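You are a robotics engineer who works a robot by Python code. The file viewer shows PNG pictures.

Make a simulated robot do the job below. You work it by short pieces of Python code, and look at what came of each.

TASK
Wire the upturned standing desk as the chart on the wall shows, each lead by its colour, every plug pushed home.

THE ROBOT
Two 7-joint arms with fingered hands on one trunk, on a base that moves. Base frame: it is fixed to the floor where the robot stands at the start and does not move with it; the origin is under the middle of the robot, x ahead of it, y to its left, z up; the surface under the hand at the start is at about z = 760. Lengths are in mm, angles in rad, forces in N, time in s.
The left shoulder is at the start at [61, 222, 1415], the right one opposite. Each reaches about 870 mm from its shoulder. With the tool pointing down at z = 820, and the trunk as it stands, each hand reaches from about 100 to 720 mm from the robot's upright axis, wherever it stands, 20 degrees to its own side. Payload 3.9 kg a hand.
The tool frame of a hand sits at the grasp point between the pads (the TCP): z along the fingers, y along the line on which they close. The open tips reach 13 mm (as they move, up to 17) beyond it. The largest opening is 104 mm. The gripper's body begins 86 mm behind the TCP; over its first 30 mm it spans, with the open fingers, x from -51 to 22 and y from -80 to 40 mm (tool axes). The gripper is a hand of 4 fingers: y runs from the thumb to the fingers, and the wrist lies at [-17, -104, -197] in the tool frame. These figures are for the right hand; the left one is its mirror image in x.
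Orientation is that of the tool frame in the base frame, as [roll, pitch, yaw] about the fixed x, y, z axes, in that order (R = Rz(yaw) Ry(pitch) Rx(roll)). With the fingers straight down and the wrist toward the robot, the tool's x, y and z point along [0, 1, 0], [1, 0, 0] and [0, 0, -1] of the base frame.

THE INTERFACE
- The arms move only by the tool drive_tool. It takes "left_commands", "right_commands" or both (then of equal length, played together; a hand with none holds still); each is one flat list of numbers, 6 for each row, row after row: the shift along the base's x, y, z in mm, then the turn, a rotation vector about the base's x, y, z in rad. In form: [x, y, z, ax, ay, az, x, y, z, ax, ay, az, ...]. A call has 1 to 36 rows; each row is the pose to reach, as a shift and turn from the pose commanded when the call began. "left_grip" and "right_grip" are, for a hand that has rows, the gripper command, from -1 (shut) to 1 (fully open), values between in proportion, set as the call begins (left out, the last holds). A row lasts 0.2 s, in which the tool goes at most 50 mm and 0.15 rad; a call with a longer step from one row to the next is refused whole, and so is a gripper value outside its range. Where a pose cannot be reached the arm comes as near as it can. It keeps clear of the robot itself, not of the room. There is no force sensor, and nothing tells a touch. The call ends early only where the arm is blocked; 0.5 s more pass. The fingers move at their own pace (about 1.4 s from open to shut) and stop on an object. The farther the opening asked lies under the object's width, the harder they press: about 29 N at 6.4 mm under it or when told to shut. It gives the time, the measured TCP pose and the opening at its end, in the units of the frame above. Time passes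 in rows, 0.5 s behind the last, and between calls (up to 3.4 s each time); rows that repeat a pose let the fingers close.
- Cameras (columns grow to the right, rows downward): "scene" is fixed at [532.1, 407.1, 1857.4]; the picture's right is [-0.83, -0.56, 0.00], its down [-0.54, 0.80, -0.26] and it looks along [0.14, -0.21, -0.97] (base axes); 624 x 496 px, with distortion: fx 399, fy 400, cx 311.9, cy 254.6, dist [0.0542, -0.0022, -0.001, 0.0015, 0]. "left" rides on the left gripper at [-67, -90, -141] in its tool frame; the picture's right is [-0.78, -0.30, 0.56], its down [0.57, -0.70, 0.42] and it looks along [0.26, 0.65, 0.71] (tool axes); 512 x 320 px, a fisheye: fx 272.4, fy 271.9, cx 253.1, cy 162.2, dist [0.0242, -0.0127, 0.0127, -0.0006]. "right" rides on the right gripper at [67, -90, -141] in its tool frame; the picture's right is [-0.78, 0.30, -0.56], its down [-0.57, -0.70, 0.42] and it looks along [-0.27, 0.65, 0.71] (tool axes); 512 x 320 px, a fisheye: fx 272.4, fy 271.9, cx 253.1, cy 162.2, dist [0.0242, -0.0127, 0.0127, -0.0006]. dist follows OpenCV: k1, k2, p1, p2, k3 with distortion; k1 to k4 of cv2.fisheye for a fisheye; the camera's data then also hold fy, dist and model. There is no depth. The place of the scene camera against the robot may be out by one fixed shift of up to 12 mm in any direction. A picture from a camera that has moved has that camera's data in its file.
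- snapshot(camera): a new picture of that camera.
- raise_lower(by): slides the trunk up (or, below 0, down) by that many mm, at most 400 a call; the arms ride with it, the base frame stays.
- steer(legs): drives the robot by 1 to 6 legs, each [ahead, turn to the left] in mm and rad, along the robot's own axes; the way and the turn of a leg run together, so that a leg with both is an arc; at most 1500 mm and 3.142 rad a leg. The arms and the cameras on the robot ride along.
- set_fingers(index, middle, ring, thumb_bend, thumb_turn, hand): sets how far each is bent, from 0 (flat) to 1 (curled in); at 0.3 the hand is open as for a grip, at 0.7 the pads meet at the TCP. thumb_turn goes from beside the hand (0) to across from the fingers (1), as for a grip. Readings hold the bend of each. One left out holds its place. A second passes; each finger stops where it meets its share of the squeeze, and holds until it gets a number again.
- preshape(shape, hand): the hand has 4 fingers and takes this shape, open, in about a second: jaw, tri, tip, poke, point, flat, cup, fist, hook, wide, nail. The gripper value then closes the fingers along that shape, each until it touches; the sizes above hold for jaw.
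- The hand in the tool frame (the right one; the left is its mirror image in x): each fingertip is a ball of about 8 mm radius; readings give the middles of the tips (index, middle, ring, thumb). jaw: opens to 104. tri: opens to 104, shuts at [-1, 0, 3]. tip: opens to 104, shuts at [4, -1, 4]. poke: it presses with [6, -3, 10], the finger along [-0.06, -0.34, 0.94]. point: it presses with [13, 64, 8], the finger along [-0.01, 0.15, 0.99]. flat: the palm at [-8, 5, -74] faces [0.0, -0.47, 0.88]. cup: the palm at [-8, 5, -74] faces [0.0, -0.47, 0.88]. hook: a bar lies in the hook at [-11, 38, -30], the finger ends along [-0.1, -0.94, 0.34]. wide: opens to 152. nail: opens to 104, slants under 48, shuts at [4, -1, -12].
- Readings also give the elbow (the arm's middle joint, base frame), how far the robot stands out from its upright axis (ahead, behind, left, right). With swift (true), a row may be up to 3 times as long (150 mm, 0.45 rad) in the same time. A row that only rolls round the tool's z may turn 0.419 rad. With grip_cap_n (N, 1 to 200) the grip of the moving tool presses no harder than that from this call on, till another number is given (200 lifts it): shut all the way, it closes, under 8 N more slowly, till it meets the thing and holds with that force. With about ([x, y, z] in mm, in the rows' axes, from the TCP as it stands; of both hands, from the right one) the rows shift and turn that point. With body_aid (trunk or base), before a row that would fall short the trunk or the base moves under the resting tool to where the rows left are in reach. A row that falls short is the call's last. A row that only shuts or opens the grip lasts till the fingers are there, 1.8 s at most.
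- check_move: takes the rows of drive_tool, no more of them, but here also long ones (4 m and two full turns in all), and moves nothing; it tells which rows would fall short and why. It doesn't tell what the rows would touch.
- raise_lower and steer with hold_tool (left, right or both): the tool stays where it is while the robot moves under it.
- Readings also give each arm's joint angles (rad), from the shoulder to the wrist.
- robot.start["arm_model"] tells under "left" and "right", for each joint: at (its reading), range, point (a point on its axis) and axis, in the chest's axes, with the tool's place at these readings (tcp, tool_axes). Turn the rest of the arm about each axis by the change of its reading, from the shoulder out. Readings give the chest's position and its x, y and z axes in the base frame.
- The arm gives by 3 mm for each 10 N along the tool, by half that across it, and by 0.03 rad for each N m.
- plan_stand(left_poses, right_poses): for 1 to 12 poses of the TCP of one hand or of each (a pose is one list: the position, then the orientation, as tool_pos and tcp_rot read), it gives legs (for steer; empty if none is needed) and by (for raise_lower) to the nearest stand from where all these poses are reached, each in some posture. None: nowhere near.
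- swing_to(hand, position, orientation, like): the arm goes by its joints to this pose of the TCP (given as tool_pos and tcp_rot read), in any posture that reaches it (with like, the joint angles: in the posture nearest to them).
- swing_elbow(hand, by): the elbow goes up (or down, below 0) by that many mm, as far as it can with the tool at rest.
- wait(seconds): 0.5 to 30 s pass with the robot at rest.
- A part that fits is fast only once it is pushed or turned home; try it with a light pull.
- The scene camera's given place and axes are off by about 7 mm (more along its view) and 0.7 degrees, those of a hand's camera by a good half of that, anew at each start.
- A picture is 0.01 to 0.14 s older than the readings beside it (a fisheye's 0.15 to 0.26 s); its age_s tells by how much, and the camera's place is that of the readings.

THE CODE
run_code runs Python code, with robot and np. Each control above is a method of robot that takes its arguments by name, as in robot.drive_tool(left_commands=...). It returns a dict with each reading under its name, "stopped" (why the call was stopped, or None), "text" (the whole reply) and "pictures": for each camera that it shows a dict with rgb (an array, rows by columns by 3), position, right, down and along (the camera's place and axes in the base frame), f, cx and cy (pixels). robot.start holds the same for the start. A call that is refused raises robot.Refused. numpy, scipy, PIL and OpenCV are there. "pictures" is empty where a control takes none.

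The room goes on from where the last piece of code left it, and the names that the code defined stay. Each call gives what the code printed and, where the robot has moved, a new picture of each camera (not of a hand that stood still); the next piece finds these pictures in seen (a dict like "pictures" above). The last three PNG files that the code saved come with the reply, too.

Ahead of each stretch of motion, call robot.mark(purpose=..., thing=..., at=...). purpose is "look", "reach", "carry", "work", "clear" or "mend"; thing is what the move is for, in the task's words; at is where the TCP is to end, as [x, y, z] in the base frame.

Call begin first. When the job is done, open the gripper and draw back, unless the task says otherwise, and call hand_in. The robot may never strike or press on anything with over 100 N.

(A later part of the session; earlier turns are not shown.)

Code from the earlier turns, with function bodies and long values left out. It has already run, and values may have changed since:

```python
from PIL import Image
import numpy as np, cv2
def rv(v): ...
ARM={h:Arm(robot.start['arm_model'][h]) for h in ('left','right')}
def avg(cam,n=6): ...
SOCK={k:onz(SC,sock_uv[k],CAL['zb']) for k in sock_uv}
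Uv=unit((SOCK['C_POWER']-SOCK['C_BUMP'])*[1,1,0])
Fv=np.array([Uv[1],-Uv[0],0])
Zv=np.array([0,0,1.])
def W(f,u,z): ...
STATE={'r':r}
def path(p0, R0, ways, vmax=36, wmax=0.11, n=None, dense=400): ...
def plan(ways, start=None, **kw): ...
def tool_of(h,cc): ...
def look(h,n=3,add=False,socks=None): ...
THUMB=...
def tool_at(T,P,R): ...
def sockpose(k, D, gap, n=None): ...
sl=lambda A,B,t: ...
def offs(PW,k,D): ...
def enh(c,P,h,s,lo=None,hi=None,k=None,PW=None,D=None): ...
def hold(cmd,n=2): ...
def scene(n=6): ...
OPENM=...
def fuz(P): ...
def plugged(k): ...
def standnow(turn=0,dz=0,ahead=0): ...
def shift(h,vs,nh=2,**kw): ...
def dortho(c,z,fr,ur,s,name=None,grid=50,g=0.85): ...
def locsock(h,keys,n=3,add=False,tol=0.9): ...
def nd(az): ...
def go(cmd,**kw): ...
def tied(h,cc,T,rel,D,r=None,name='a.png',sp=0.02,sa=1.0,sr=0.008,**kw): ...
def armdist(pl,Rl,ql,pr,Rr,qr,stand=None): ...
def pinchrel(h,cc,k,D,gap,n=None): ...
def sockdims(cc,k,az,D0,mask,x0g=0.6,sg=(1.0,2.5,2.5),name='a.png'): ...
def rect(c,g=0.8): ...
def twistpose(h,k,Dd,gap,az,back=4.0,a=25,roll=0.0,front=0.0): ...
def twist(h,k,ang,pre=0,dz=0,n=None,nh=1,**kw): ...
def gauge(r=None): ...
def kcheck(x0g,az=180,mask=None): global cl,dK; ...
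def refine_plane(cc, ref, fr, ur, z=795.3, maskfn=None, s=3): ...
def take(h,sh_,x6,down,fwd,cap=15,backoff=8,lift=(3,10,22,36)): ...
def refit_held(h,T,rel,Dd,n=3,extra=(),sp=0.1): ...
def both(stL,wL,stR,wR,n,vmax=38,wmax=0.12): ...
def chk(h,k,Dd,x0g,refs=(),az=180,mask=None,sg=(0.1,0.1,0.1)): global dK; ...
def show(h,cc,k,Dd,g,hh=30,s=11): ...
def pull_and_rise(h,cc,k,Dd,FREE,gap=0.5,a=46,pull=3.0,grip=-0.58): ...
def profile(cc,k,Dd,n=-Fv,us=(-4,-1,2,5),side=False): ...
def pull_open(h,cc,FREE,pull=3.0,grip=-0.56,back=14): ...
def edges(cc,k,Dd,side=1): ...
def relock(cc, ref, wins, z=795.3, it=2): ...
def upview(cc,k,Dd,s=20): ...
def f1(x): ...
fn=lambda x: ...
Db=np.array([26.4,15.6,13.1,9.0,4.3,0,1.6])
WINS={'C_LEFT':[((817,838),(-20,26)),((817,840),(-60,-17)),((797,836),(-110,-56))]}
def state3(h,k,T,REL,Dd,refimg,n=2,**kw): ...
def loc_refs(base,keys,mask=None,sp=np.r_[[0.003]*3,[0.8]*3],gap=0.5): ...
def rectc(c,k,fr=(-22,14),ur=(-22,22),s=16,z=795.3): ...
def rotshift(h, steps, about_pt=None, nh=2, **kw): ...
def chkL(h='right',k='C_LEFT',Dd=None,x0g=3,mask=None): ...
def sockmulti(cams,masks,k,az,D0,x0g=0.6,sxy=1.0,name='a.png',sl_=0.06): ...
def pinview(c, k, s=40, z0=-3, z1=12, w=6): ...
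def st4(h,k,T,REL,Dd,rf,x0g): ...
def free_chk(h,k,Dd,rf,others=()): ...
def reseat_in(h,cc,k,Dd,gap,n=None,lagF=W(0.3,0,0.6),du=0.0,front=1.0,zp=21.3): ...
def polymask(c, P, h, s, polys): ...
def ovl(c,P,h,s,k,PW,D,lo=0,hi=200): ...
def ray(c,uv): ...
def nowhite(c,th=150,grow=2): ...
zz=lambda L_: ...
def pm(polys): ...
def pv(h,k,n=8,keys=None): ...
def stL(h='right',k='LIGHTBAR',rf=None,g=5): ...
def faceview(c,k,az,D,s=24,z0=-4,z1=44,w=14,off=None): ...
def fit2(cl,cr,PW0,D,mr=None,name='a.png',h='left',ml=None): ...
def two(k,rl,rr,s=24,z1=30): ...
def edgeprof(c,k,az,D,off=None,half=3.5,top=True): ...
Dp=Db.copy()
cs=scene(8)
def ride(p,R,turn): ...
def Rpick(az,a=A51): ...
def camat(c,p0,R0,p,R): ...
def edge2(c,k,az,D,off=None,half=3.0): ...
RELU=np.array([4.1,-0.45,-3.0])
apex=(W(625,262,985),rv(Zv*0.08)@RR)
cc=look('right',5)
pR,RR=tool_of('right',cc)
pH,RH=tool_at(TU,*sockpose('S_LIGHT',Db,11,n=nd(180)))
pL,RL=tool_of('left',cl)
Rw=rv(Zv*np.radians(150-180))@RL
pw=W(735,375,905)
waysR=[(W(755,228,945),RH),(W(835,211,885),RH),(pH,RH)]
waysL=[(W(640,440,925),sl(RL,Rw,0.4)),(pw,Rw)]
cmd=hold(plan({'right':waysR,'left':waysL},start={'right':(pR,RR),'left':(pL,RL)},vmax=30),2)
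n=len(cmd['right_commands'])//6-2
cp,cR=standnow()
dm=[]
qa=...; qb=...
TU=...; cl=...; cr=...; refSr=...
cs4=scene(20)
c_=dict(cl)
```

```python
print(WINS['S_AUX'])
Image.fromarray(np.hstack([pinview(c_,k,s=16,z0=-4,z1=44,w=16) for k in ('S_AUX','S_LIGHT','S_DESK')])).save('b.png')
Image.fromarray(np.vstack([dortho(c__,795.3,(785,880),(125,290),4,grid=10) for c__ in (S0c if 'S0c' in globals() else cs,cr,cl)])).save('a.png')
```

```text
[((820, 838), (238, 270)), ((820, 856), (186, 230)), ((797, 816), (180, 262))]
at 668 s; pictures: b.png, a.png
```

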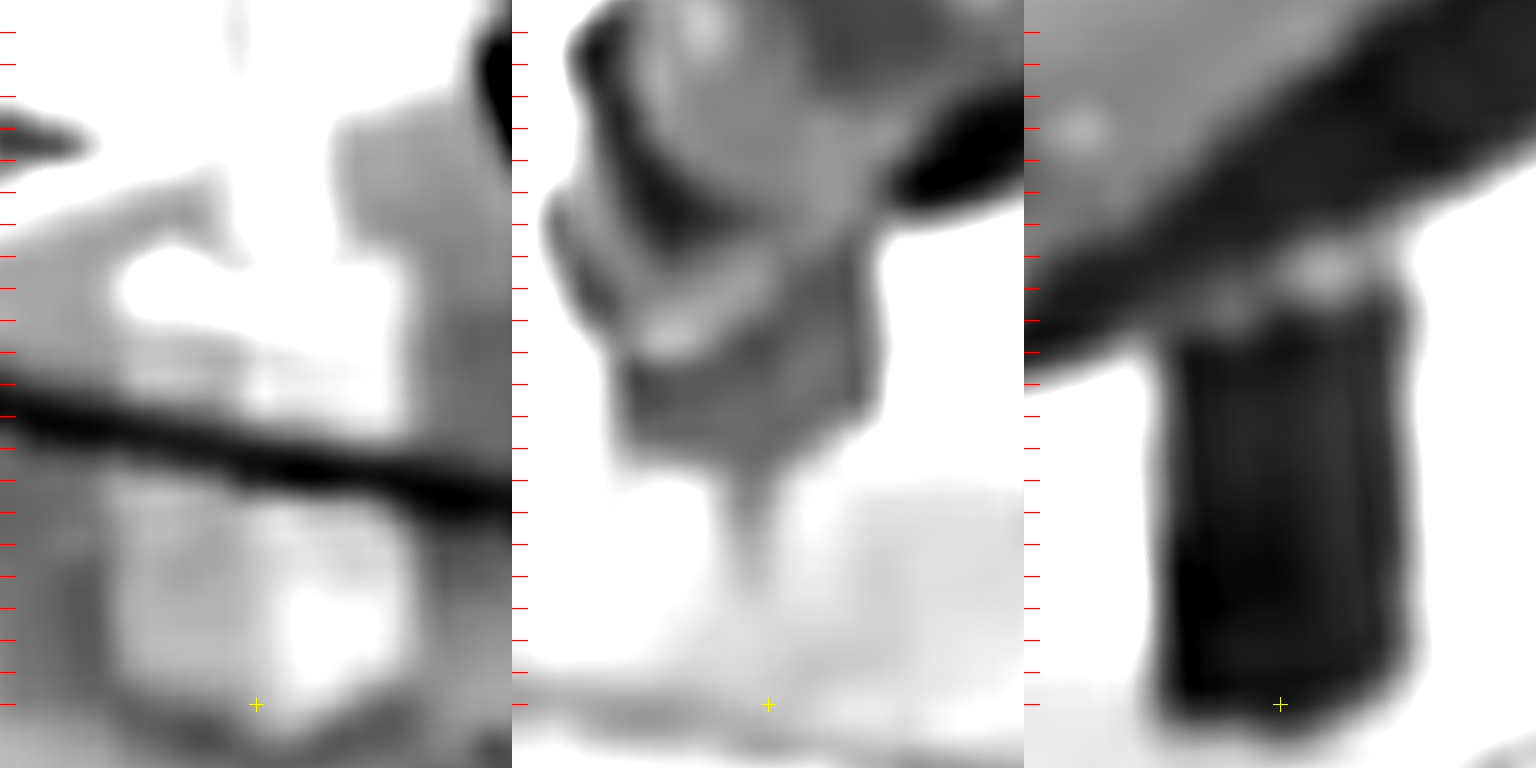

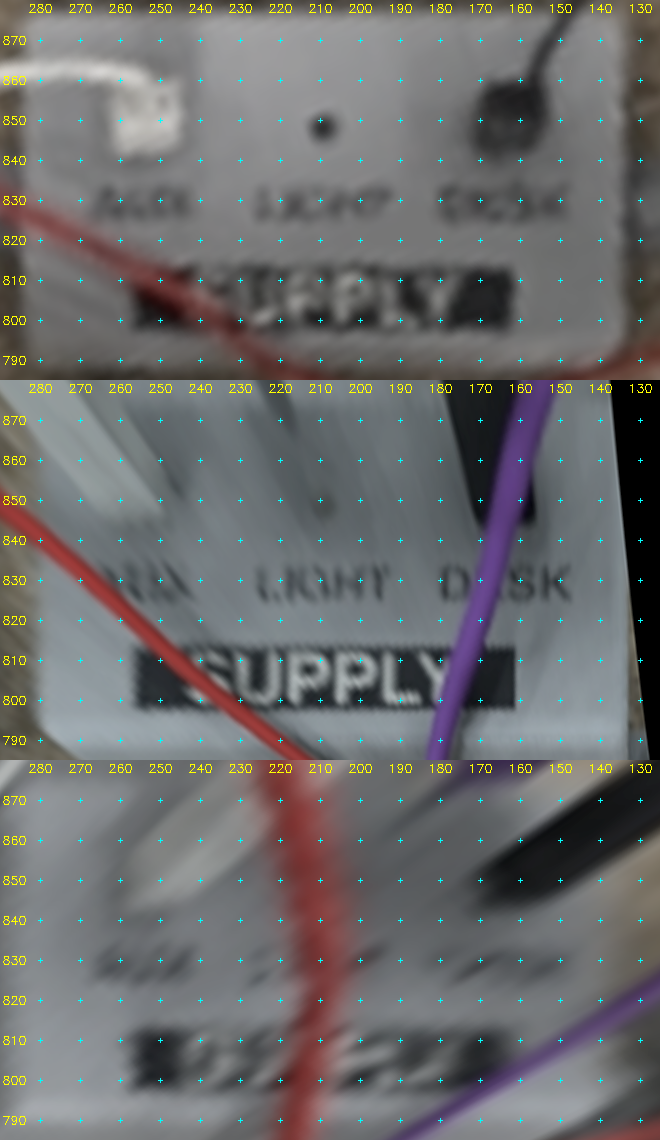

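```python
robot.mark(purpose='work',thing='purple plug into the supply LIGHT socket',at=(pH-Zv*20).tolist())
WINS['S_LIGHT']=[((820,838),(188,230)),((795,817),(186,232))]
def twoR(k='S_LIGHT',s=24,z1=30):
    cr=relock(look('right',6),refSr,WINS[k]);cl=look('left',6)
    p2,R2=tool_of('right',cr);print('lag',np.round(fuz(p2-STATE['cmd'][0]),2),gauge());pinchrel('right',cr,k,Db,0)
    Image.fromarray(np.hstack([pinview(cr,k,s=s,z0=-4,z1=z1,w=14),pinview(cl,k,s=s,z0=-4,z1=z1,w=14)])).save('b.png');return cr,cl
r=shift('right',[W(-1.7,0.1,-1.5),W(-1.8,0.1,-4.5),W(-1.8,0.1,-7.5),W(-1.8,-0.2,-10.5)],nh=1)
cr,cl=twoR()
```

```text
t 669.5 stopped None chest [187.0, 20.2, 1174.9] base [184.9, 24.5, 0.472]
right [773.4, 397.9, 829.3] [844.1 209.9] [2.852, 0.864, 3.037] open 7.7 q [0.733, 0.312, -1.094, 1.262, -0.311, -0.529, 0.298] elbow [564.1, -78.4, 974.0] tips [7.8, 11.0, 4.0] [-0.1, -15.8, 3.7]
right matches 25 med 0.1 d [-0.0017 -0.     -0.0015 -1.0488 -0.3793  1.1365]
  win 0.18 0.22 0.93
  win 0.15 0.18 1.0
left matches 146 med 0.11 d [ 0.0009  0.0041 -0.0002  0.6778  1.7    -1.8171]
lag [ 1.2   0.23 -0.84] [-2.  2.]
index [-3.7 13.5 25.8] thumb [ -2.2 -14.4  27.1]
at 669 s; pictures: scene, right, b.png
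```

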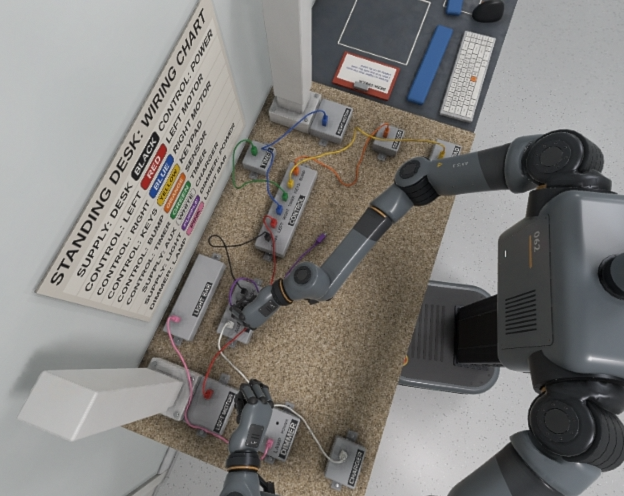

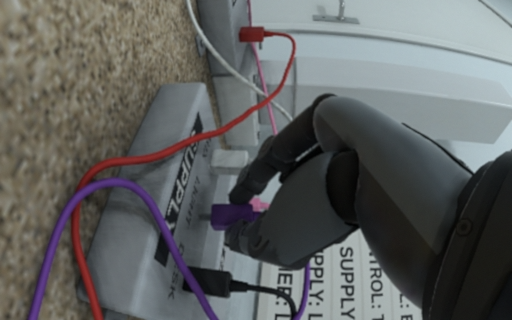

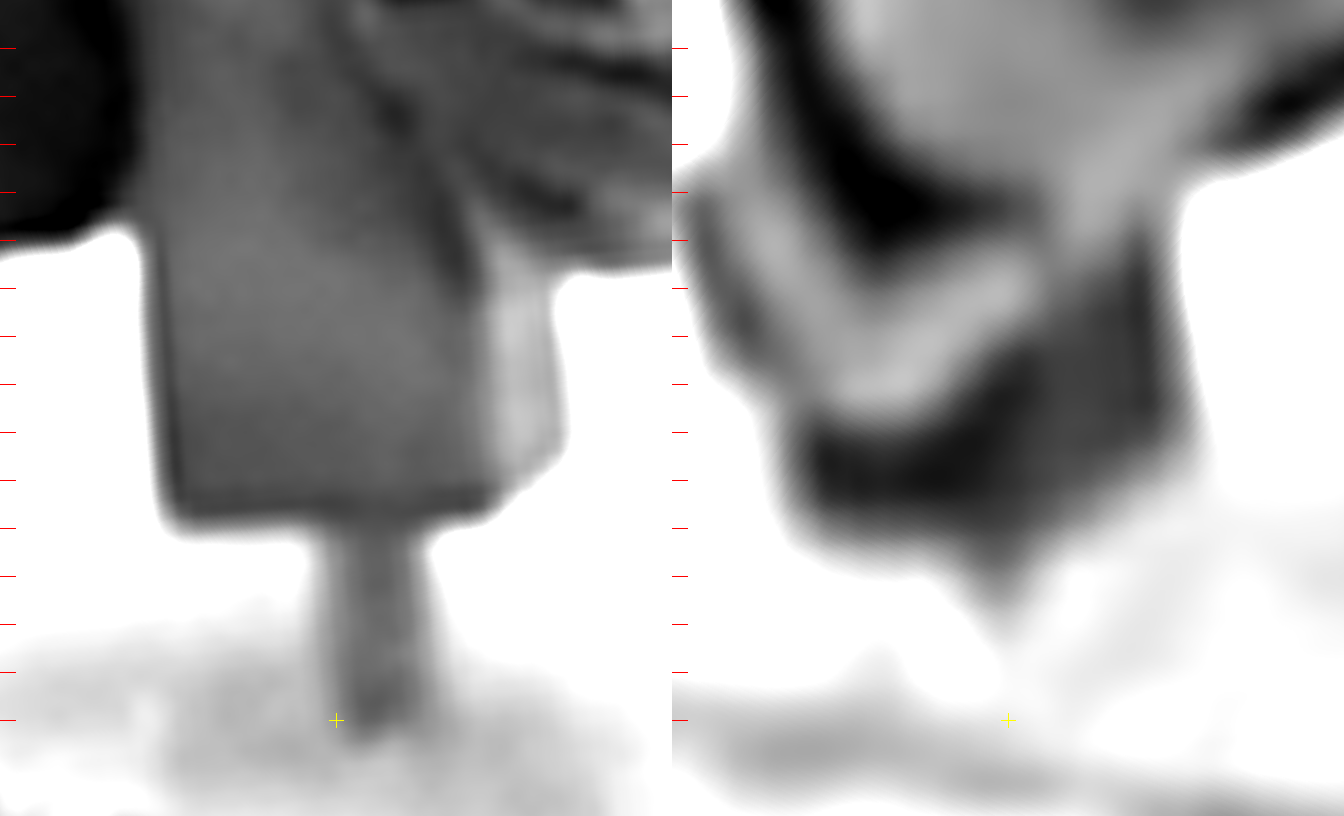

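```python
c_=dict(cr);c_['rgb']=avg('right',30)['rgb'];c2_=dict(cl);c2_['rgb']=avg('left',30)['rgb']
Image.fromarray(np.hstack([pinview(c_,'S_LIGHT',s=44,z0=-4,z1=12,w=8),pinview(c2_,'S_LIGHT',s=44,z0=-4,z1=12,w=8)])).save('b.png')
im=dortho(c_,795.3,(834,866),(196,222),24,grid=0,g=1).astype(np.float32).mean(2);im0=dortho(refSr,795.3,(834,866),(196,222),24,grid=0,g=1).astype(np.float32).mean(2)
nrm=lambda a:np.clip((a-np.percentile(a,0.5))/(np.percentile(a,95)-np.percentile(a,0.5))*255,0,255).astype(np.uint8)
Image.fromarray(np.hstack([nrm(im0),nrm(im)])).save('a.png')
```

```text
at 669 s; pictures: b.png, a.png
```

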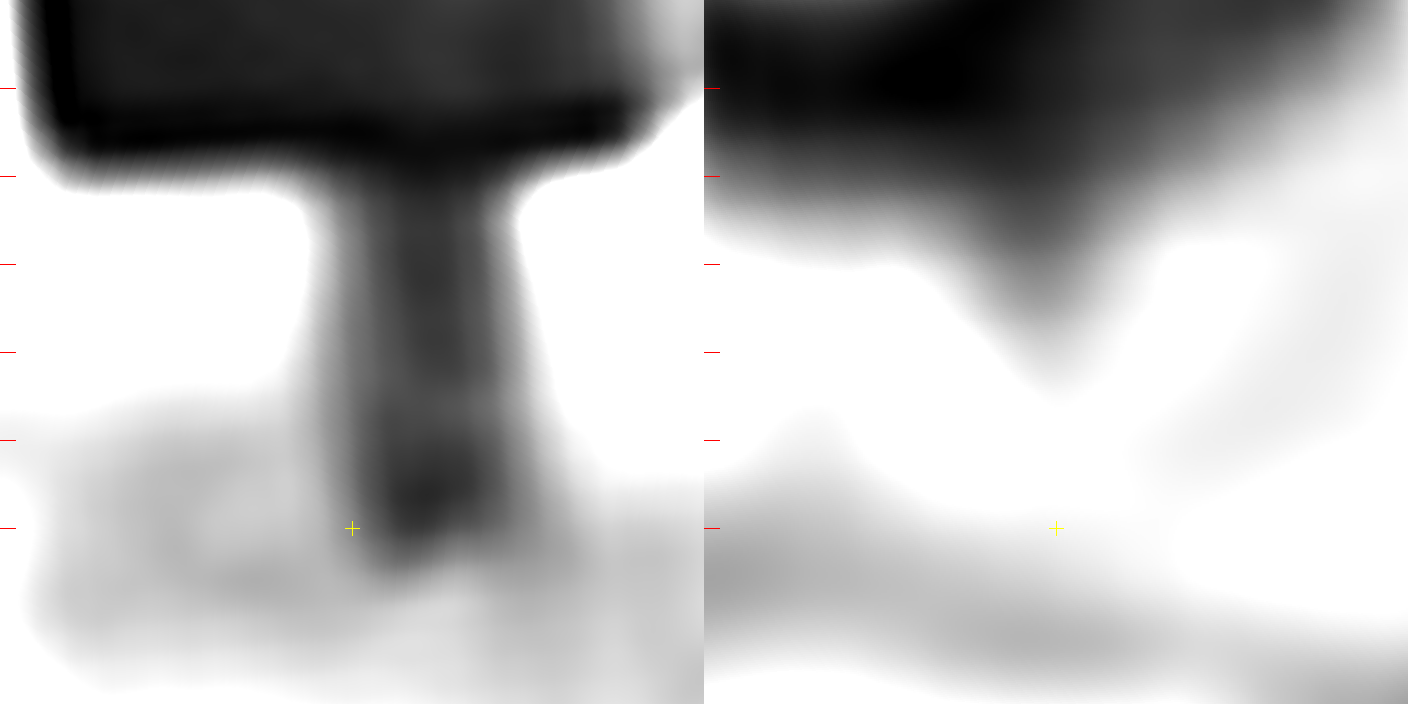

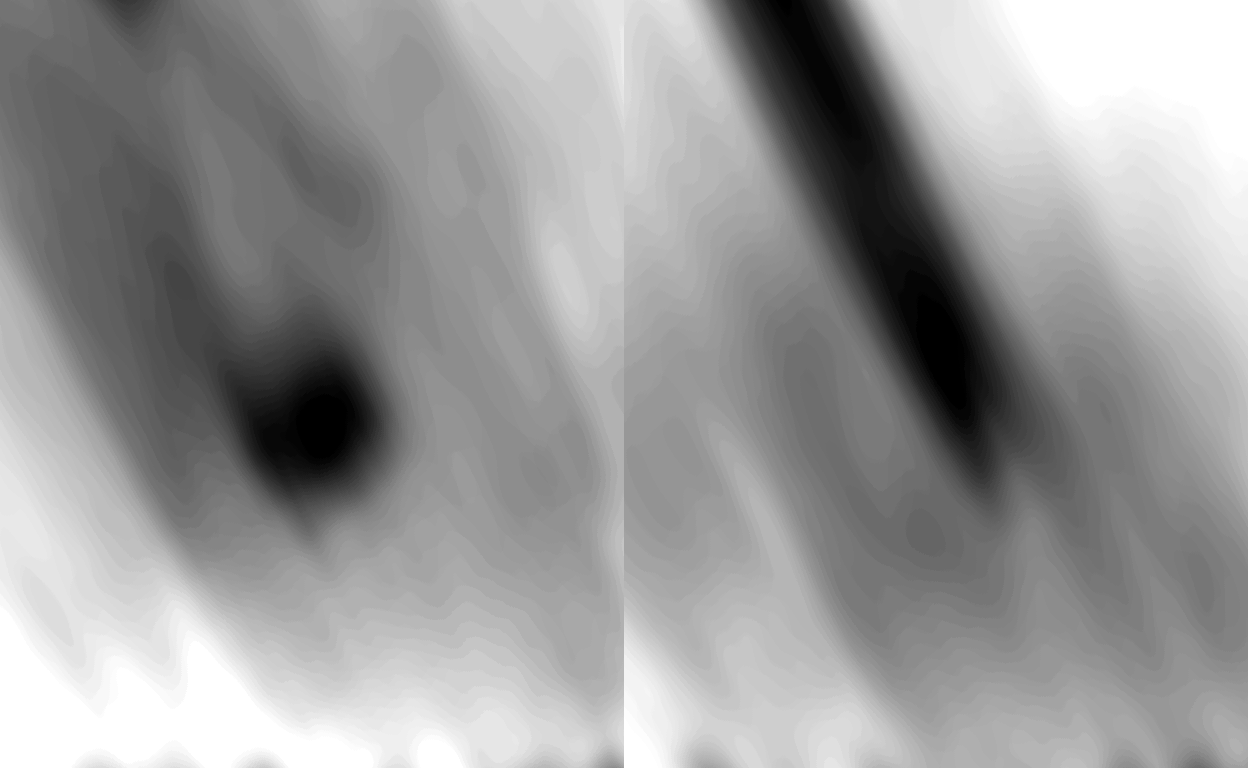

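```python
p2,R2=tool_of('right',cr);tipw=SOCK['S_LIGHT']+W(1.2,-1.1,0)-(p2-STATE['cmd'][0])
w=Fv*0.08-Uv*0.015;dp=W(-1.2,1.0,1.8)
r=rotshift('right',[(dp*0.3+Zv*1.0,w*0.3),(dp*0.8+Zv*0.4,w*0.8),(dp,w)],about_pt=tipw,nh=1)
cr,cl=twoR()
```

```text
t 670.4 stopped None chest [187.3, 20.0, 1174.9] base [184.9, 24.6, 0.472]
right [771.7, 395.7, 829.4] [841.9 208.1] [2.738, 0.854, 2.947] open 8.9 q [0.661, 0.295, -1.023, 1.257, -0.452, -0.454, 0.37] elbow [547.2, -86.8, 962.6] tips [7.8, 11.0, 4.0] [-0.1, -15.8, 3.7]
right matches 27 med 0.15 d [-0.0001 -0.006  -0.0054 -0.714   0.116   1.9885]
  win -0.22 0.05 0.91
  win -0.52 0.08 0.98
left matches 152 med 0.11 d [ 0.001   0.004  -0.0009  1.1628  2.0725 -2.068 ]
lag [ 2.84  0.75 -2.54] [0. 1.]
index [-3.7 12.8 26.7] thumb [ -2.1 -15.1  26.2]
at 670 s; pictures: scene, right, b.png
```

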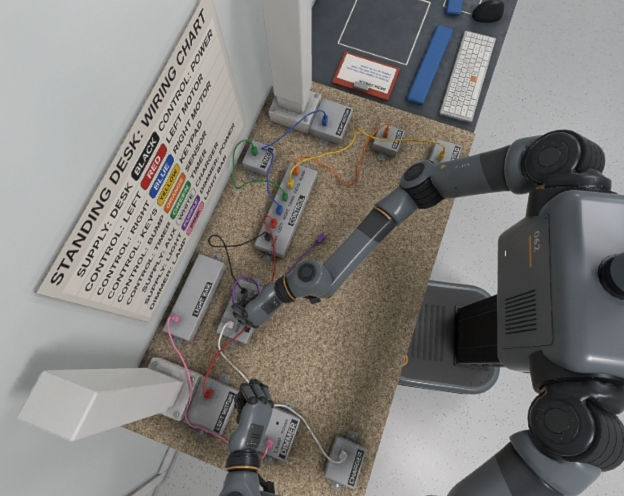

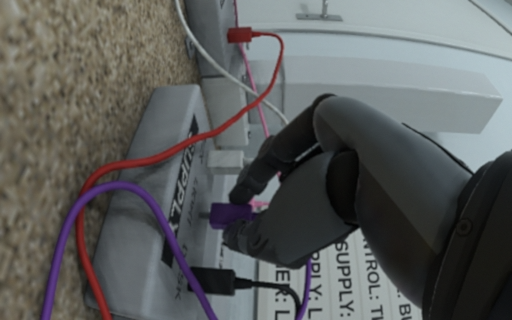

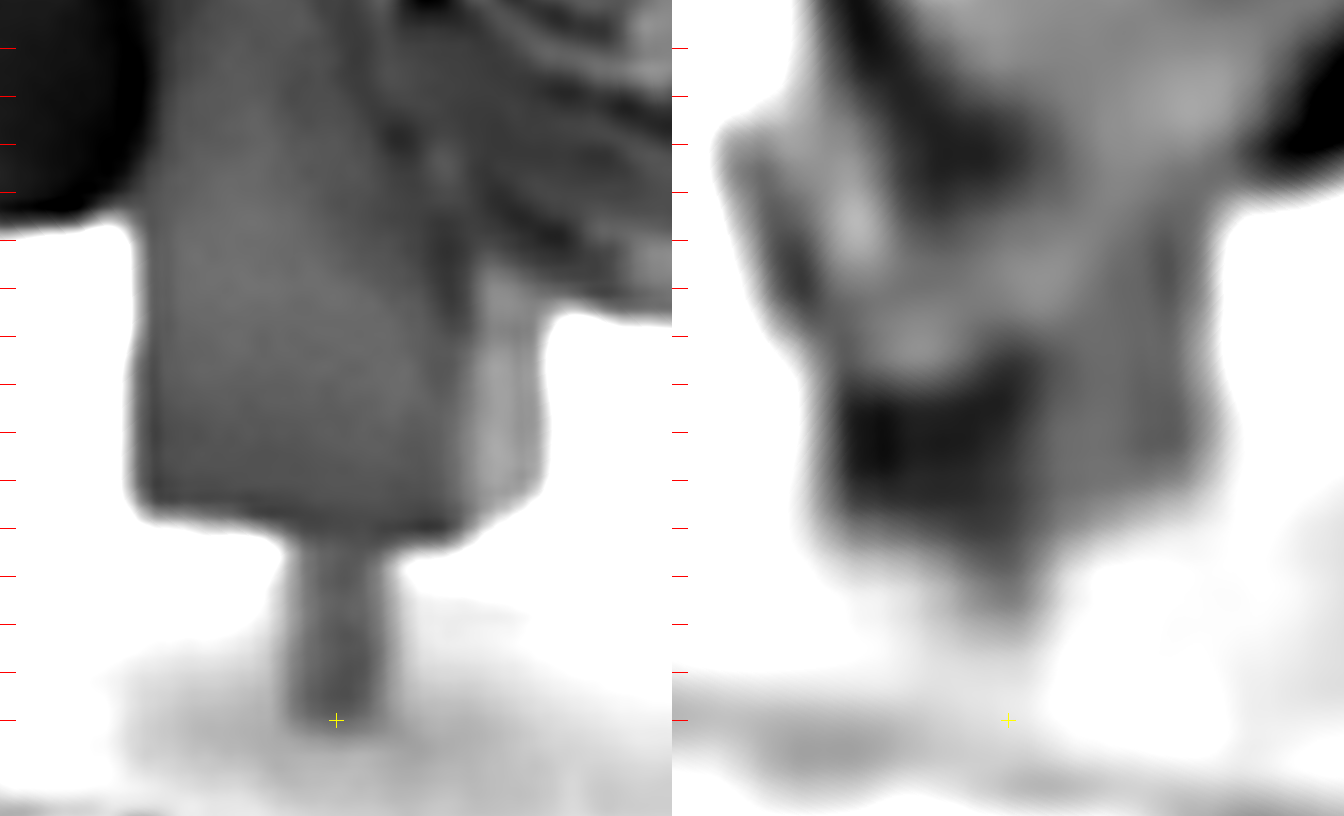

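```python
r=shift('right',[W(0.3,-0.2,-2),W(0.8,-0.9,-4.5),W(1.3,-1.9,-7)],nh=1)
cr,cl=twoR()
```

```text
t 671.7 stopped None chest [189.5, 22.3, 1173.5] base [184.9, 24.5, 0.472]
right [772.3, 393.7, 824.7] [842. 206.] [2.73, 0.847, 2.947] open 8.0 q [0.651, 0.29, -1.014, 1.243, -0.468, -0.433, 0.379] elbow [544.5, -88.6, 960.1] tips [7.8, 11.0, 4.0] [0.0, -14.2, 2.8]
right matches 28 med 0.15 d [-0.0025  0.0019 -0.002  -0.7746 -0.2721  1.3185]
  win -0.85 -0.58 0.83
  win -0.52 -0.32 0.96
left matches 147 med 0.11 d [-0.0003  0.0038 -0.0006  0.6073  2.3948 -2.6601]
lag [0.78 1.04 0.77] [-7.  1.]
index [-4.5 11.3 23.2] thumb [ -3.4 -15.1  23.2]
at 672 s; pictures: scene, right, b.png
```

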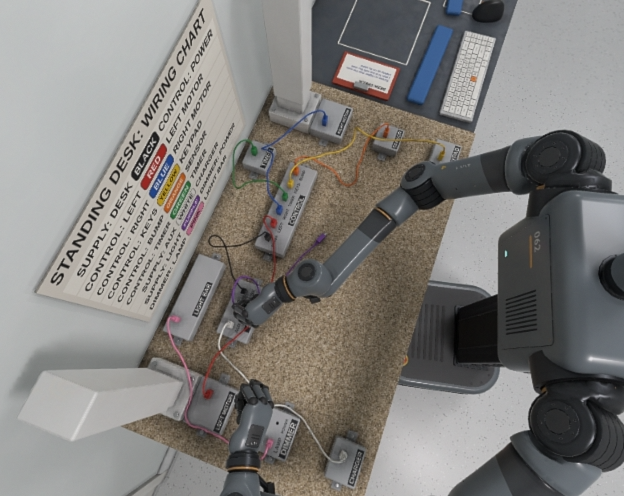

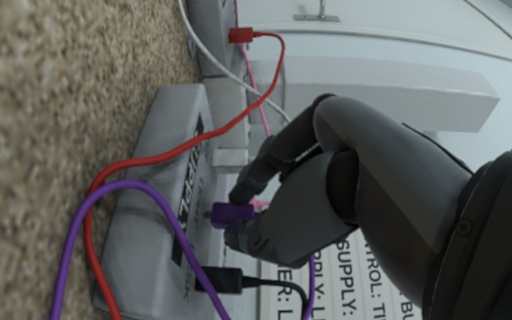

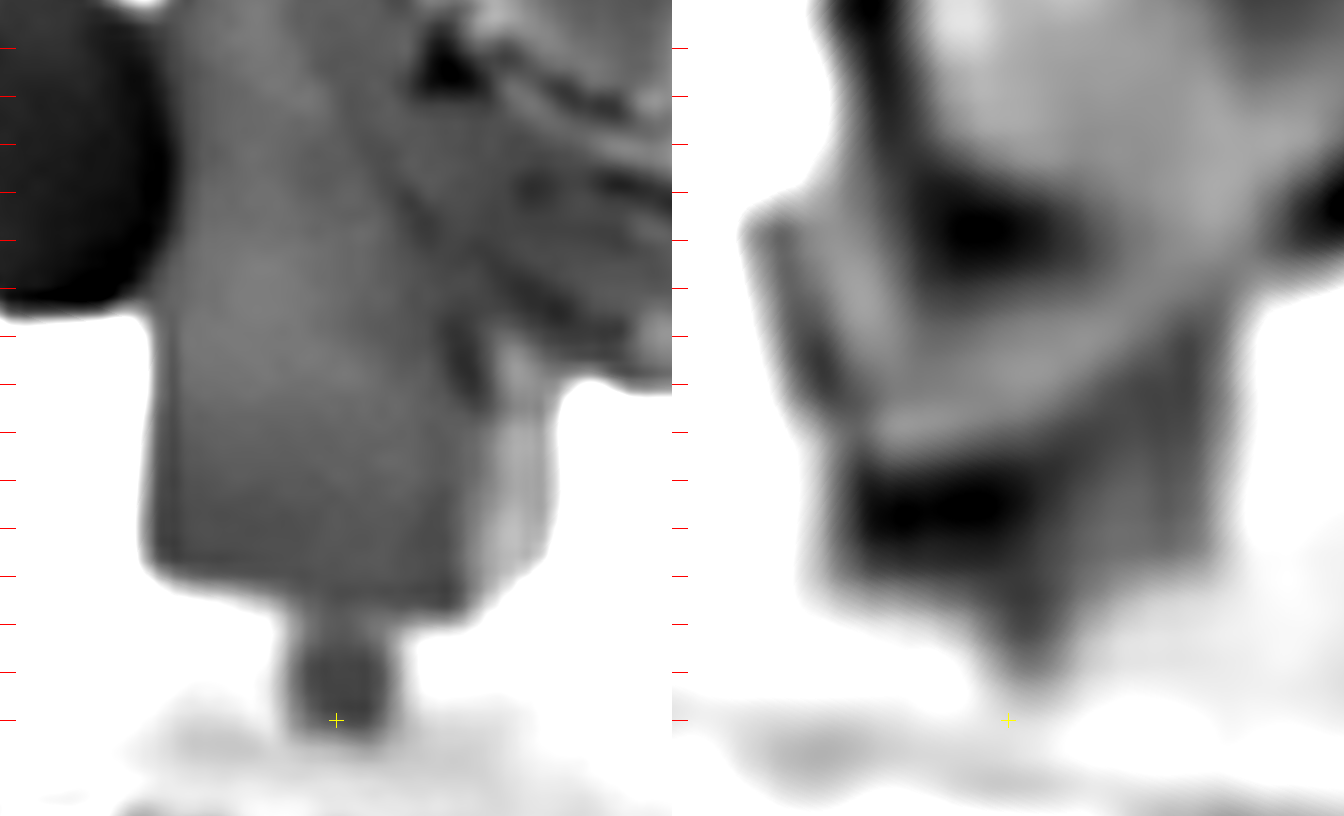

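```python
r=shift('right',[W(1.0,0.6,-1),W(1.6,0.6,-2.5),W(2.0,0.4,-4.5)],nh=1)
cr,cl=twoR()
```

```text
t 672.7 stopped None chest [187.6, 21.4, 1174.1] base [184.9, 24.5, 0.472]
right [772.7, 395.3, 824.2] [842.8 207.5] [2.728, 0.847, 2.945] open 8.4 q [0.651, 0.283, -1.007, 1.225, -0.48, -0.419, 0.382] elbow [545.6, -87.0, 959.5] tips [8.0, 10.8, 4.4] [-1.1, -13.7, 3.0]
right matches 28 med 0.16 d [-0.0008 -0.0004 -0.0023 -0.5482  0.485   1.4199]
  win 0.12 0.08 0.86
  win -0.05 0.15 0.96
left matches 149 med 0.1 d [-0.0014  0.0026 -0.0006  0.8424  1.9876 -1.8816]
lag [0.35 0.88 4.19] [-14.  -3.]
index [-2.7 11.4 21.7] thumb [ -0.9 -14.7  22.9]
at 673 s; pictures: scene, b.png
```

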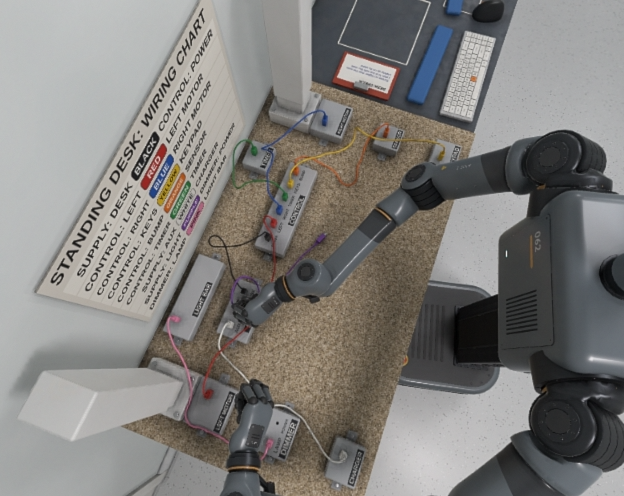

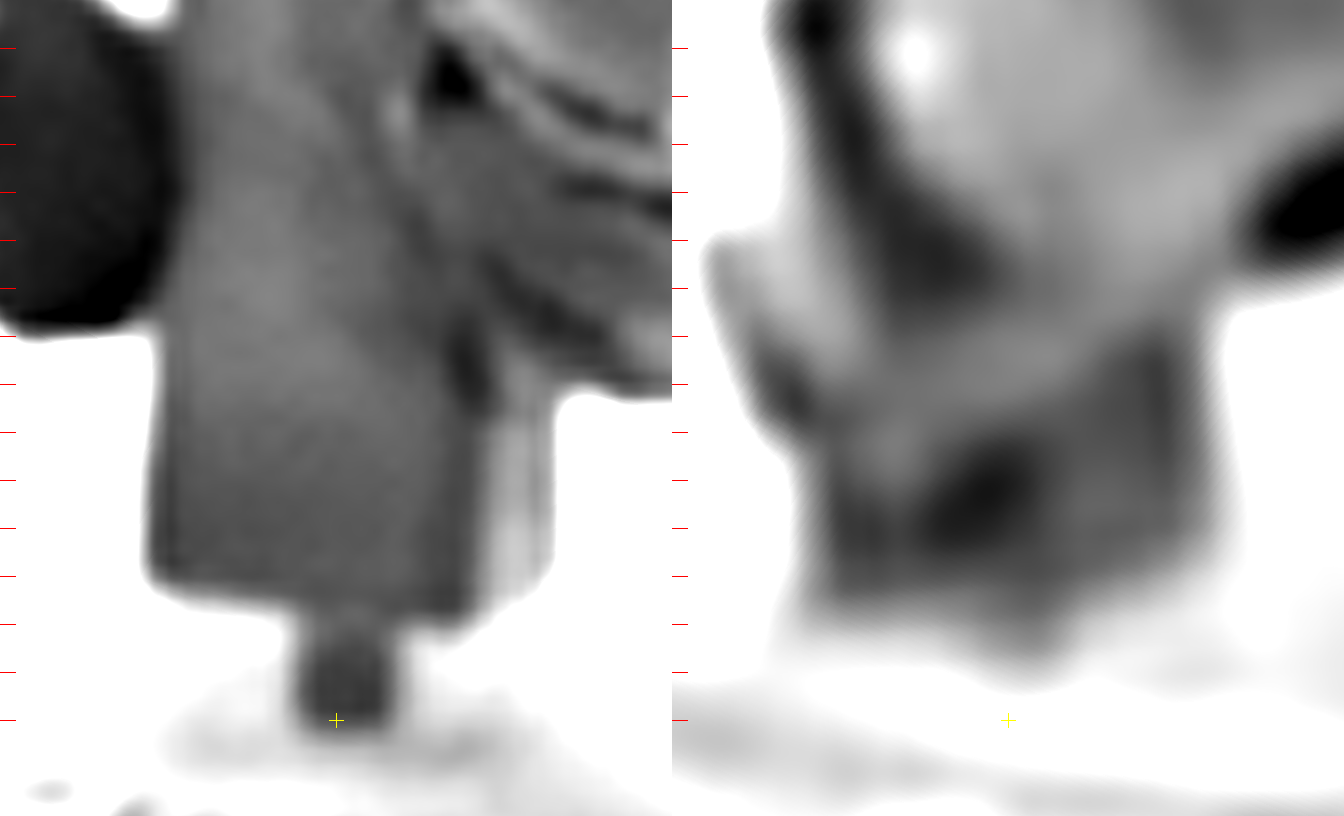

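```python
r=shift('right',[W(-0.8,0.1,-1),W(-1.5,0.1,-2),W(-1.8,0,-3)],nh=1)
cr,cl=twoR()
```

```text
t 673.9 stopped None chest [188.0, 21.5, 1174.0] base [184.9, 24.6, 0.472]
right [771.9, 395.4, 820.0] [842.  207.8] [2.729, 0.849, 2.947] open 9.0 q [0.642, 0.272, -1.002, 1.215, -0.499, -0.412, 0.387] elbow [544.2, -86.1, 955.3] tips [8.1, 10.0, 4.1] [-1.5, -14.8, 3.3]
right matches 30 med 0.19 d [-0.0018  0.0016 -0.0017 -0.6177 -0.4642  0.0408]
  win -0.52 -0.15 0.82
  win -0.45 -0.15 0.92
left matches 148 med 0.1 d [-0.0022  0.0024 -0.0001  0.5875  1.1543 -1.9144]
lag [-0.78  0.79  3.77] [-10.  -2.]
index [-6.  10.6 18.2] thumb [ -3.5 -15.9  19.3]
at 674 s; pictures: scene, right, b.png
```

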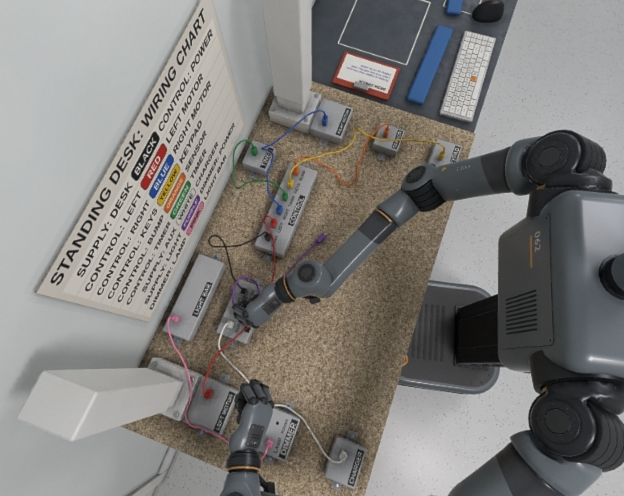

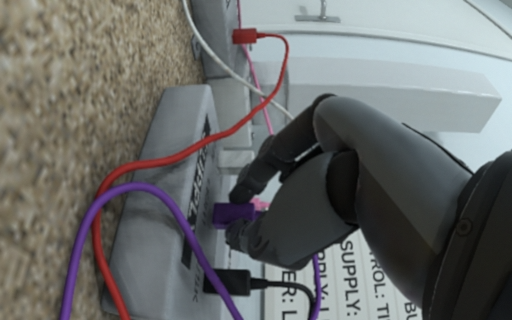

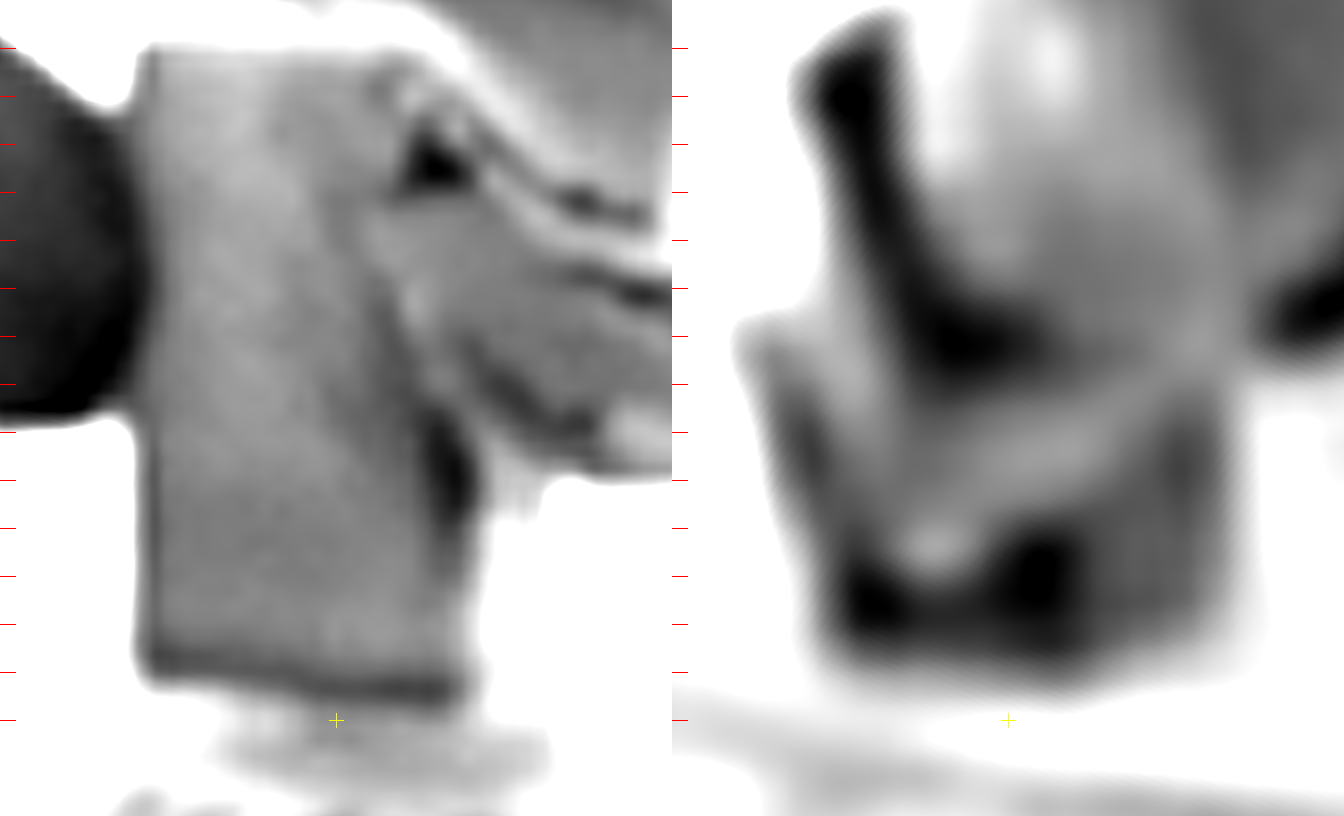

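```python
r=shift('right',[W(0.3,0,-2),W(0.7,-0.2,-4),W(1.2,-0.6,-6.5)],nh=1)
cr,cl=twoR()
x=sockdims(cr,'S_LIGHT',180,Dp,THUMB['right'],x0g=0.5,sg=(0.1,0.1,0.1),name=None)
im,e_,el=edge2(cr,'S_LIGHT',180,Db);print('edge',e_,el)
```

```text
t 674.7 stopped None chest [186.7, 20.6, 1174.7] base [184.9, 24.6, 0.472]
right [772.4, 396.0, 818.1] [842.6 208.2] [2.723, 0.853, 2.944] open 9.0 q [0.635, 0.26, -0.991, 1.196, -0.524, -0.398, 0.394] elbow [540.8, -82.5, 954.6] tips [8.1, 10.0, 4.1] [-1.0, -14.1, 4.1]
right matches 28 med 0.16 d [-0.0019 -0.0016 -0.001  -0.4774 -0.7756  0.9137]
  win -0.48 0.15 0.81
  win -0.55 0.12 0.89
left matches 146 med 0.1 d [-0.003   0.0027 -0.0005  1.2231  1.5761 -1.3103]
lag [-0.7   2.13  7.87] [-20. -10.]
index [-4.7 11.3 15.8] thumb [ -1.8 -14.3  16.2]
gap 0.31 rest [ 0.161 -0.188  0.003  0.007 -0.091] dims [27.  15.5 13.1] sd [0.09 0.17 0.11 0.01 0.01 0.03 0.09 0.09 0.1 ] rms 7.5
edge 0.33 0.2
at 675 s; pictures: scene, b.png
```

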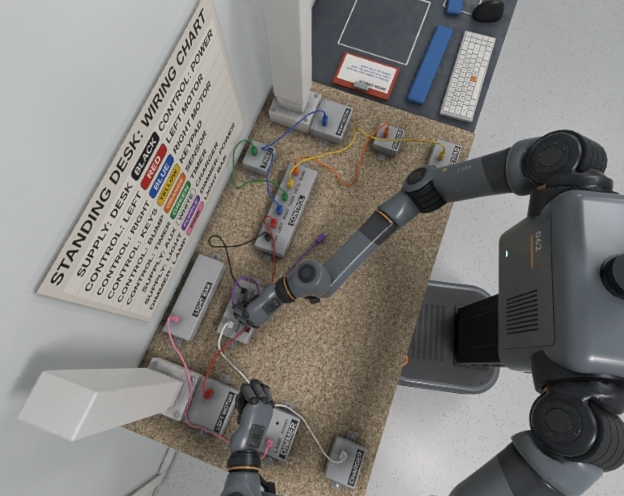

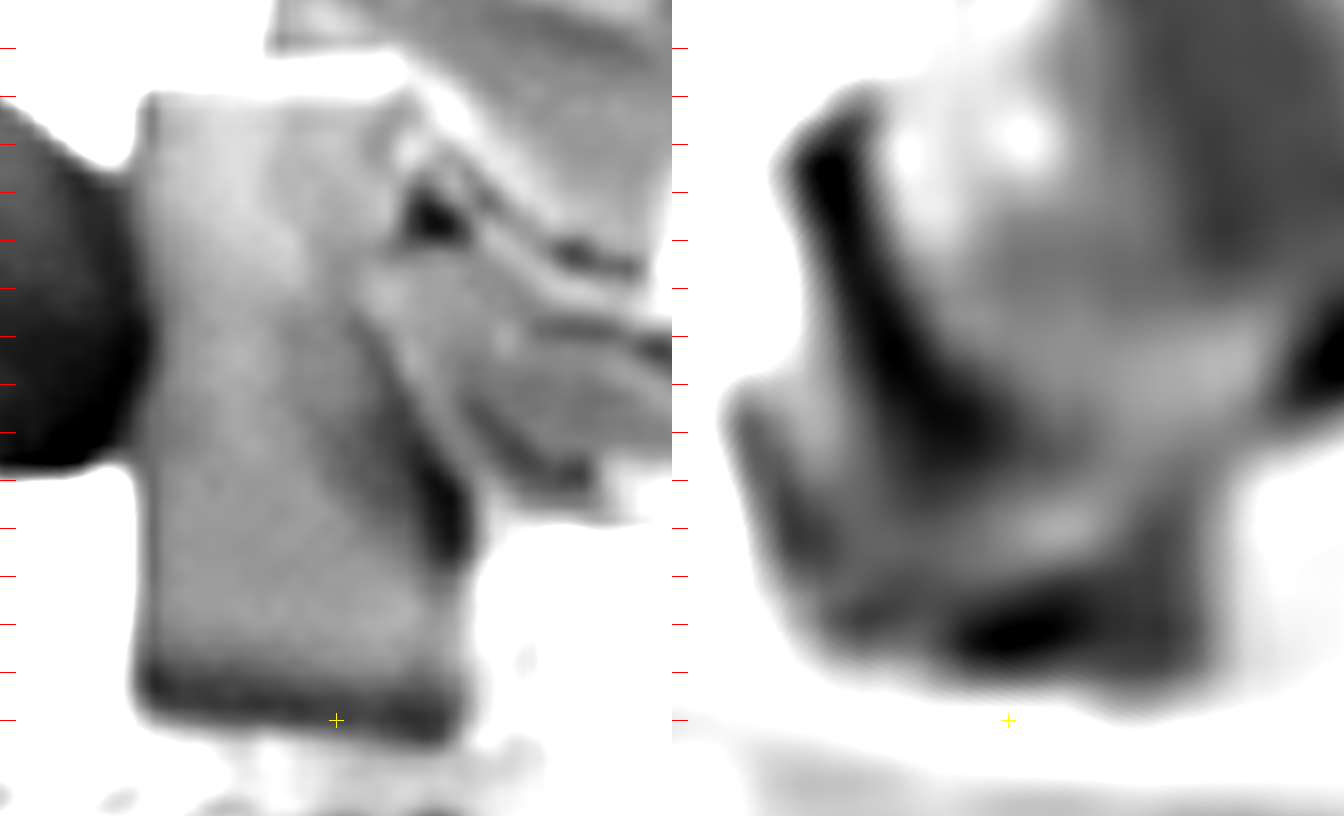

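```python
robot.mark(purpose='work',thing='light pull on the purple plug in the supply, then let go',at=(STATE['cmd'][0]+Zv*12).tolist())
r=pull_open('right',cr,W(1.2,0.4,-2.0),pull=2.0,back=16)
cr=relock(look('right',16),refSr,WINS['S_LIGHT']);plugged('S_LIGHT')
x=sockdims(cr,'S_LIGHT',180,Dp,OPENM['right'],x0g=0.5,sg=(0.1,0.1,0.1),name=None)
ims=[]
for k in ('S_AUX','S_LIGHT','S_DESK'): im,e_,el=edge2(cr,k,180,Db);print(k,'edge',e_,el);ims.append(im)
Image.fromarray(np.hstack(ims)).save('b.png')
cs4=scene(8);dortho(cs4,765,(550,1000),(-200,450),1.8,name='c.png');
```

```text
t 675.6 stopped None chest [188.4, 21.6, 1173.4] base [184.9, 24.6, 0.472]
right [772.2, 396.0, 818.8] [842.5 208.3] [2.742, 0.848, 2.954] open 9.2 q [0.649, 0.274, -1.011, 1.222, -0.476, -0.429, 0.375] elbow [544.9, -83.9, 958.0] tips [8.1, 10.0, 4.1] [-0.1, -15.6, 2.8]
pull gauge [2. 3.]
t 677.6 stopped None chest [188.2, 21.3, 1173.6] base [184.9, 24.6, 0.472]
right [760.3, 389.7, 830.0] [829.4 204.9] [2.739, 0.847, 2.952] open 21.4 q [0.634, 0.309, -1.028, 1.314, -0.447, -0.483, 0.354] elbow [548.7, -97.0, 959.3] tips [8.3, 18.8, 4.3] [-0.8, -21.7, 3.4]
right matches 32 med 0.15 d [-0.002  -0.0008 -0.002  -2.0472 -0.2652  2.7482]
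  win -0.15 0.25 0.87
  win -0.18 0.25 0.95
gap 0.16 rest [ 0.174 -0.056 -0.004 -0.006 -0.067] dims [27.  15.5 13.1] sd [0.09 0.16 0.09 0.01 0.01 0.02 0.08 0.07 0.1 ] rms 6.1
S_AUX edge 1.33 0.22
S_LIGHT edge 0.67 0.25
S_DESK edge 1.58 0.27
at 678 s; pictures: scene, right, b.png, c.png
```

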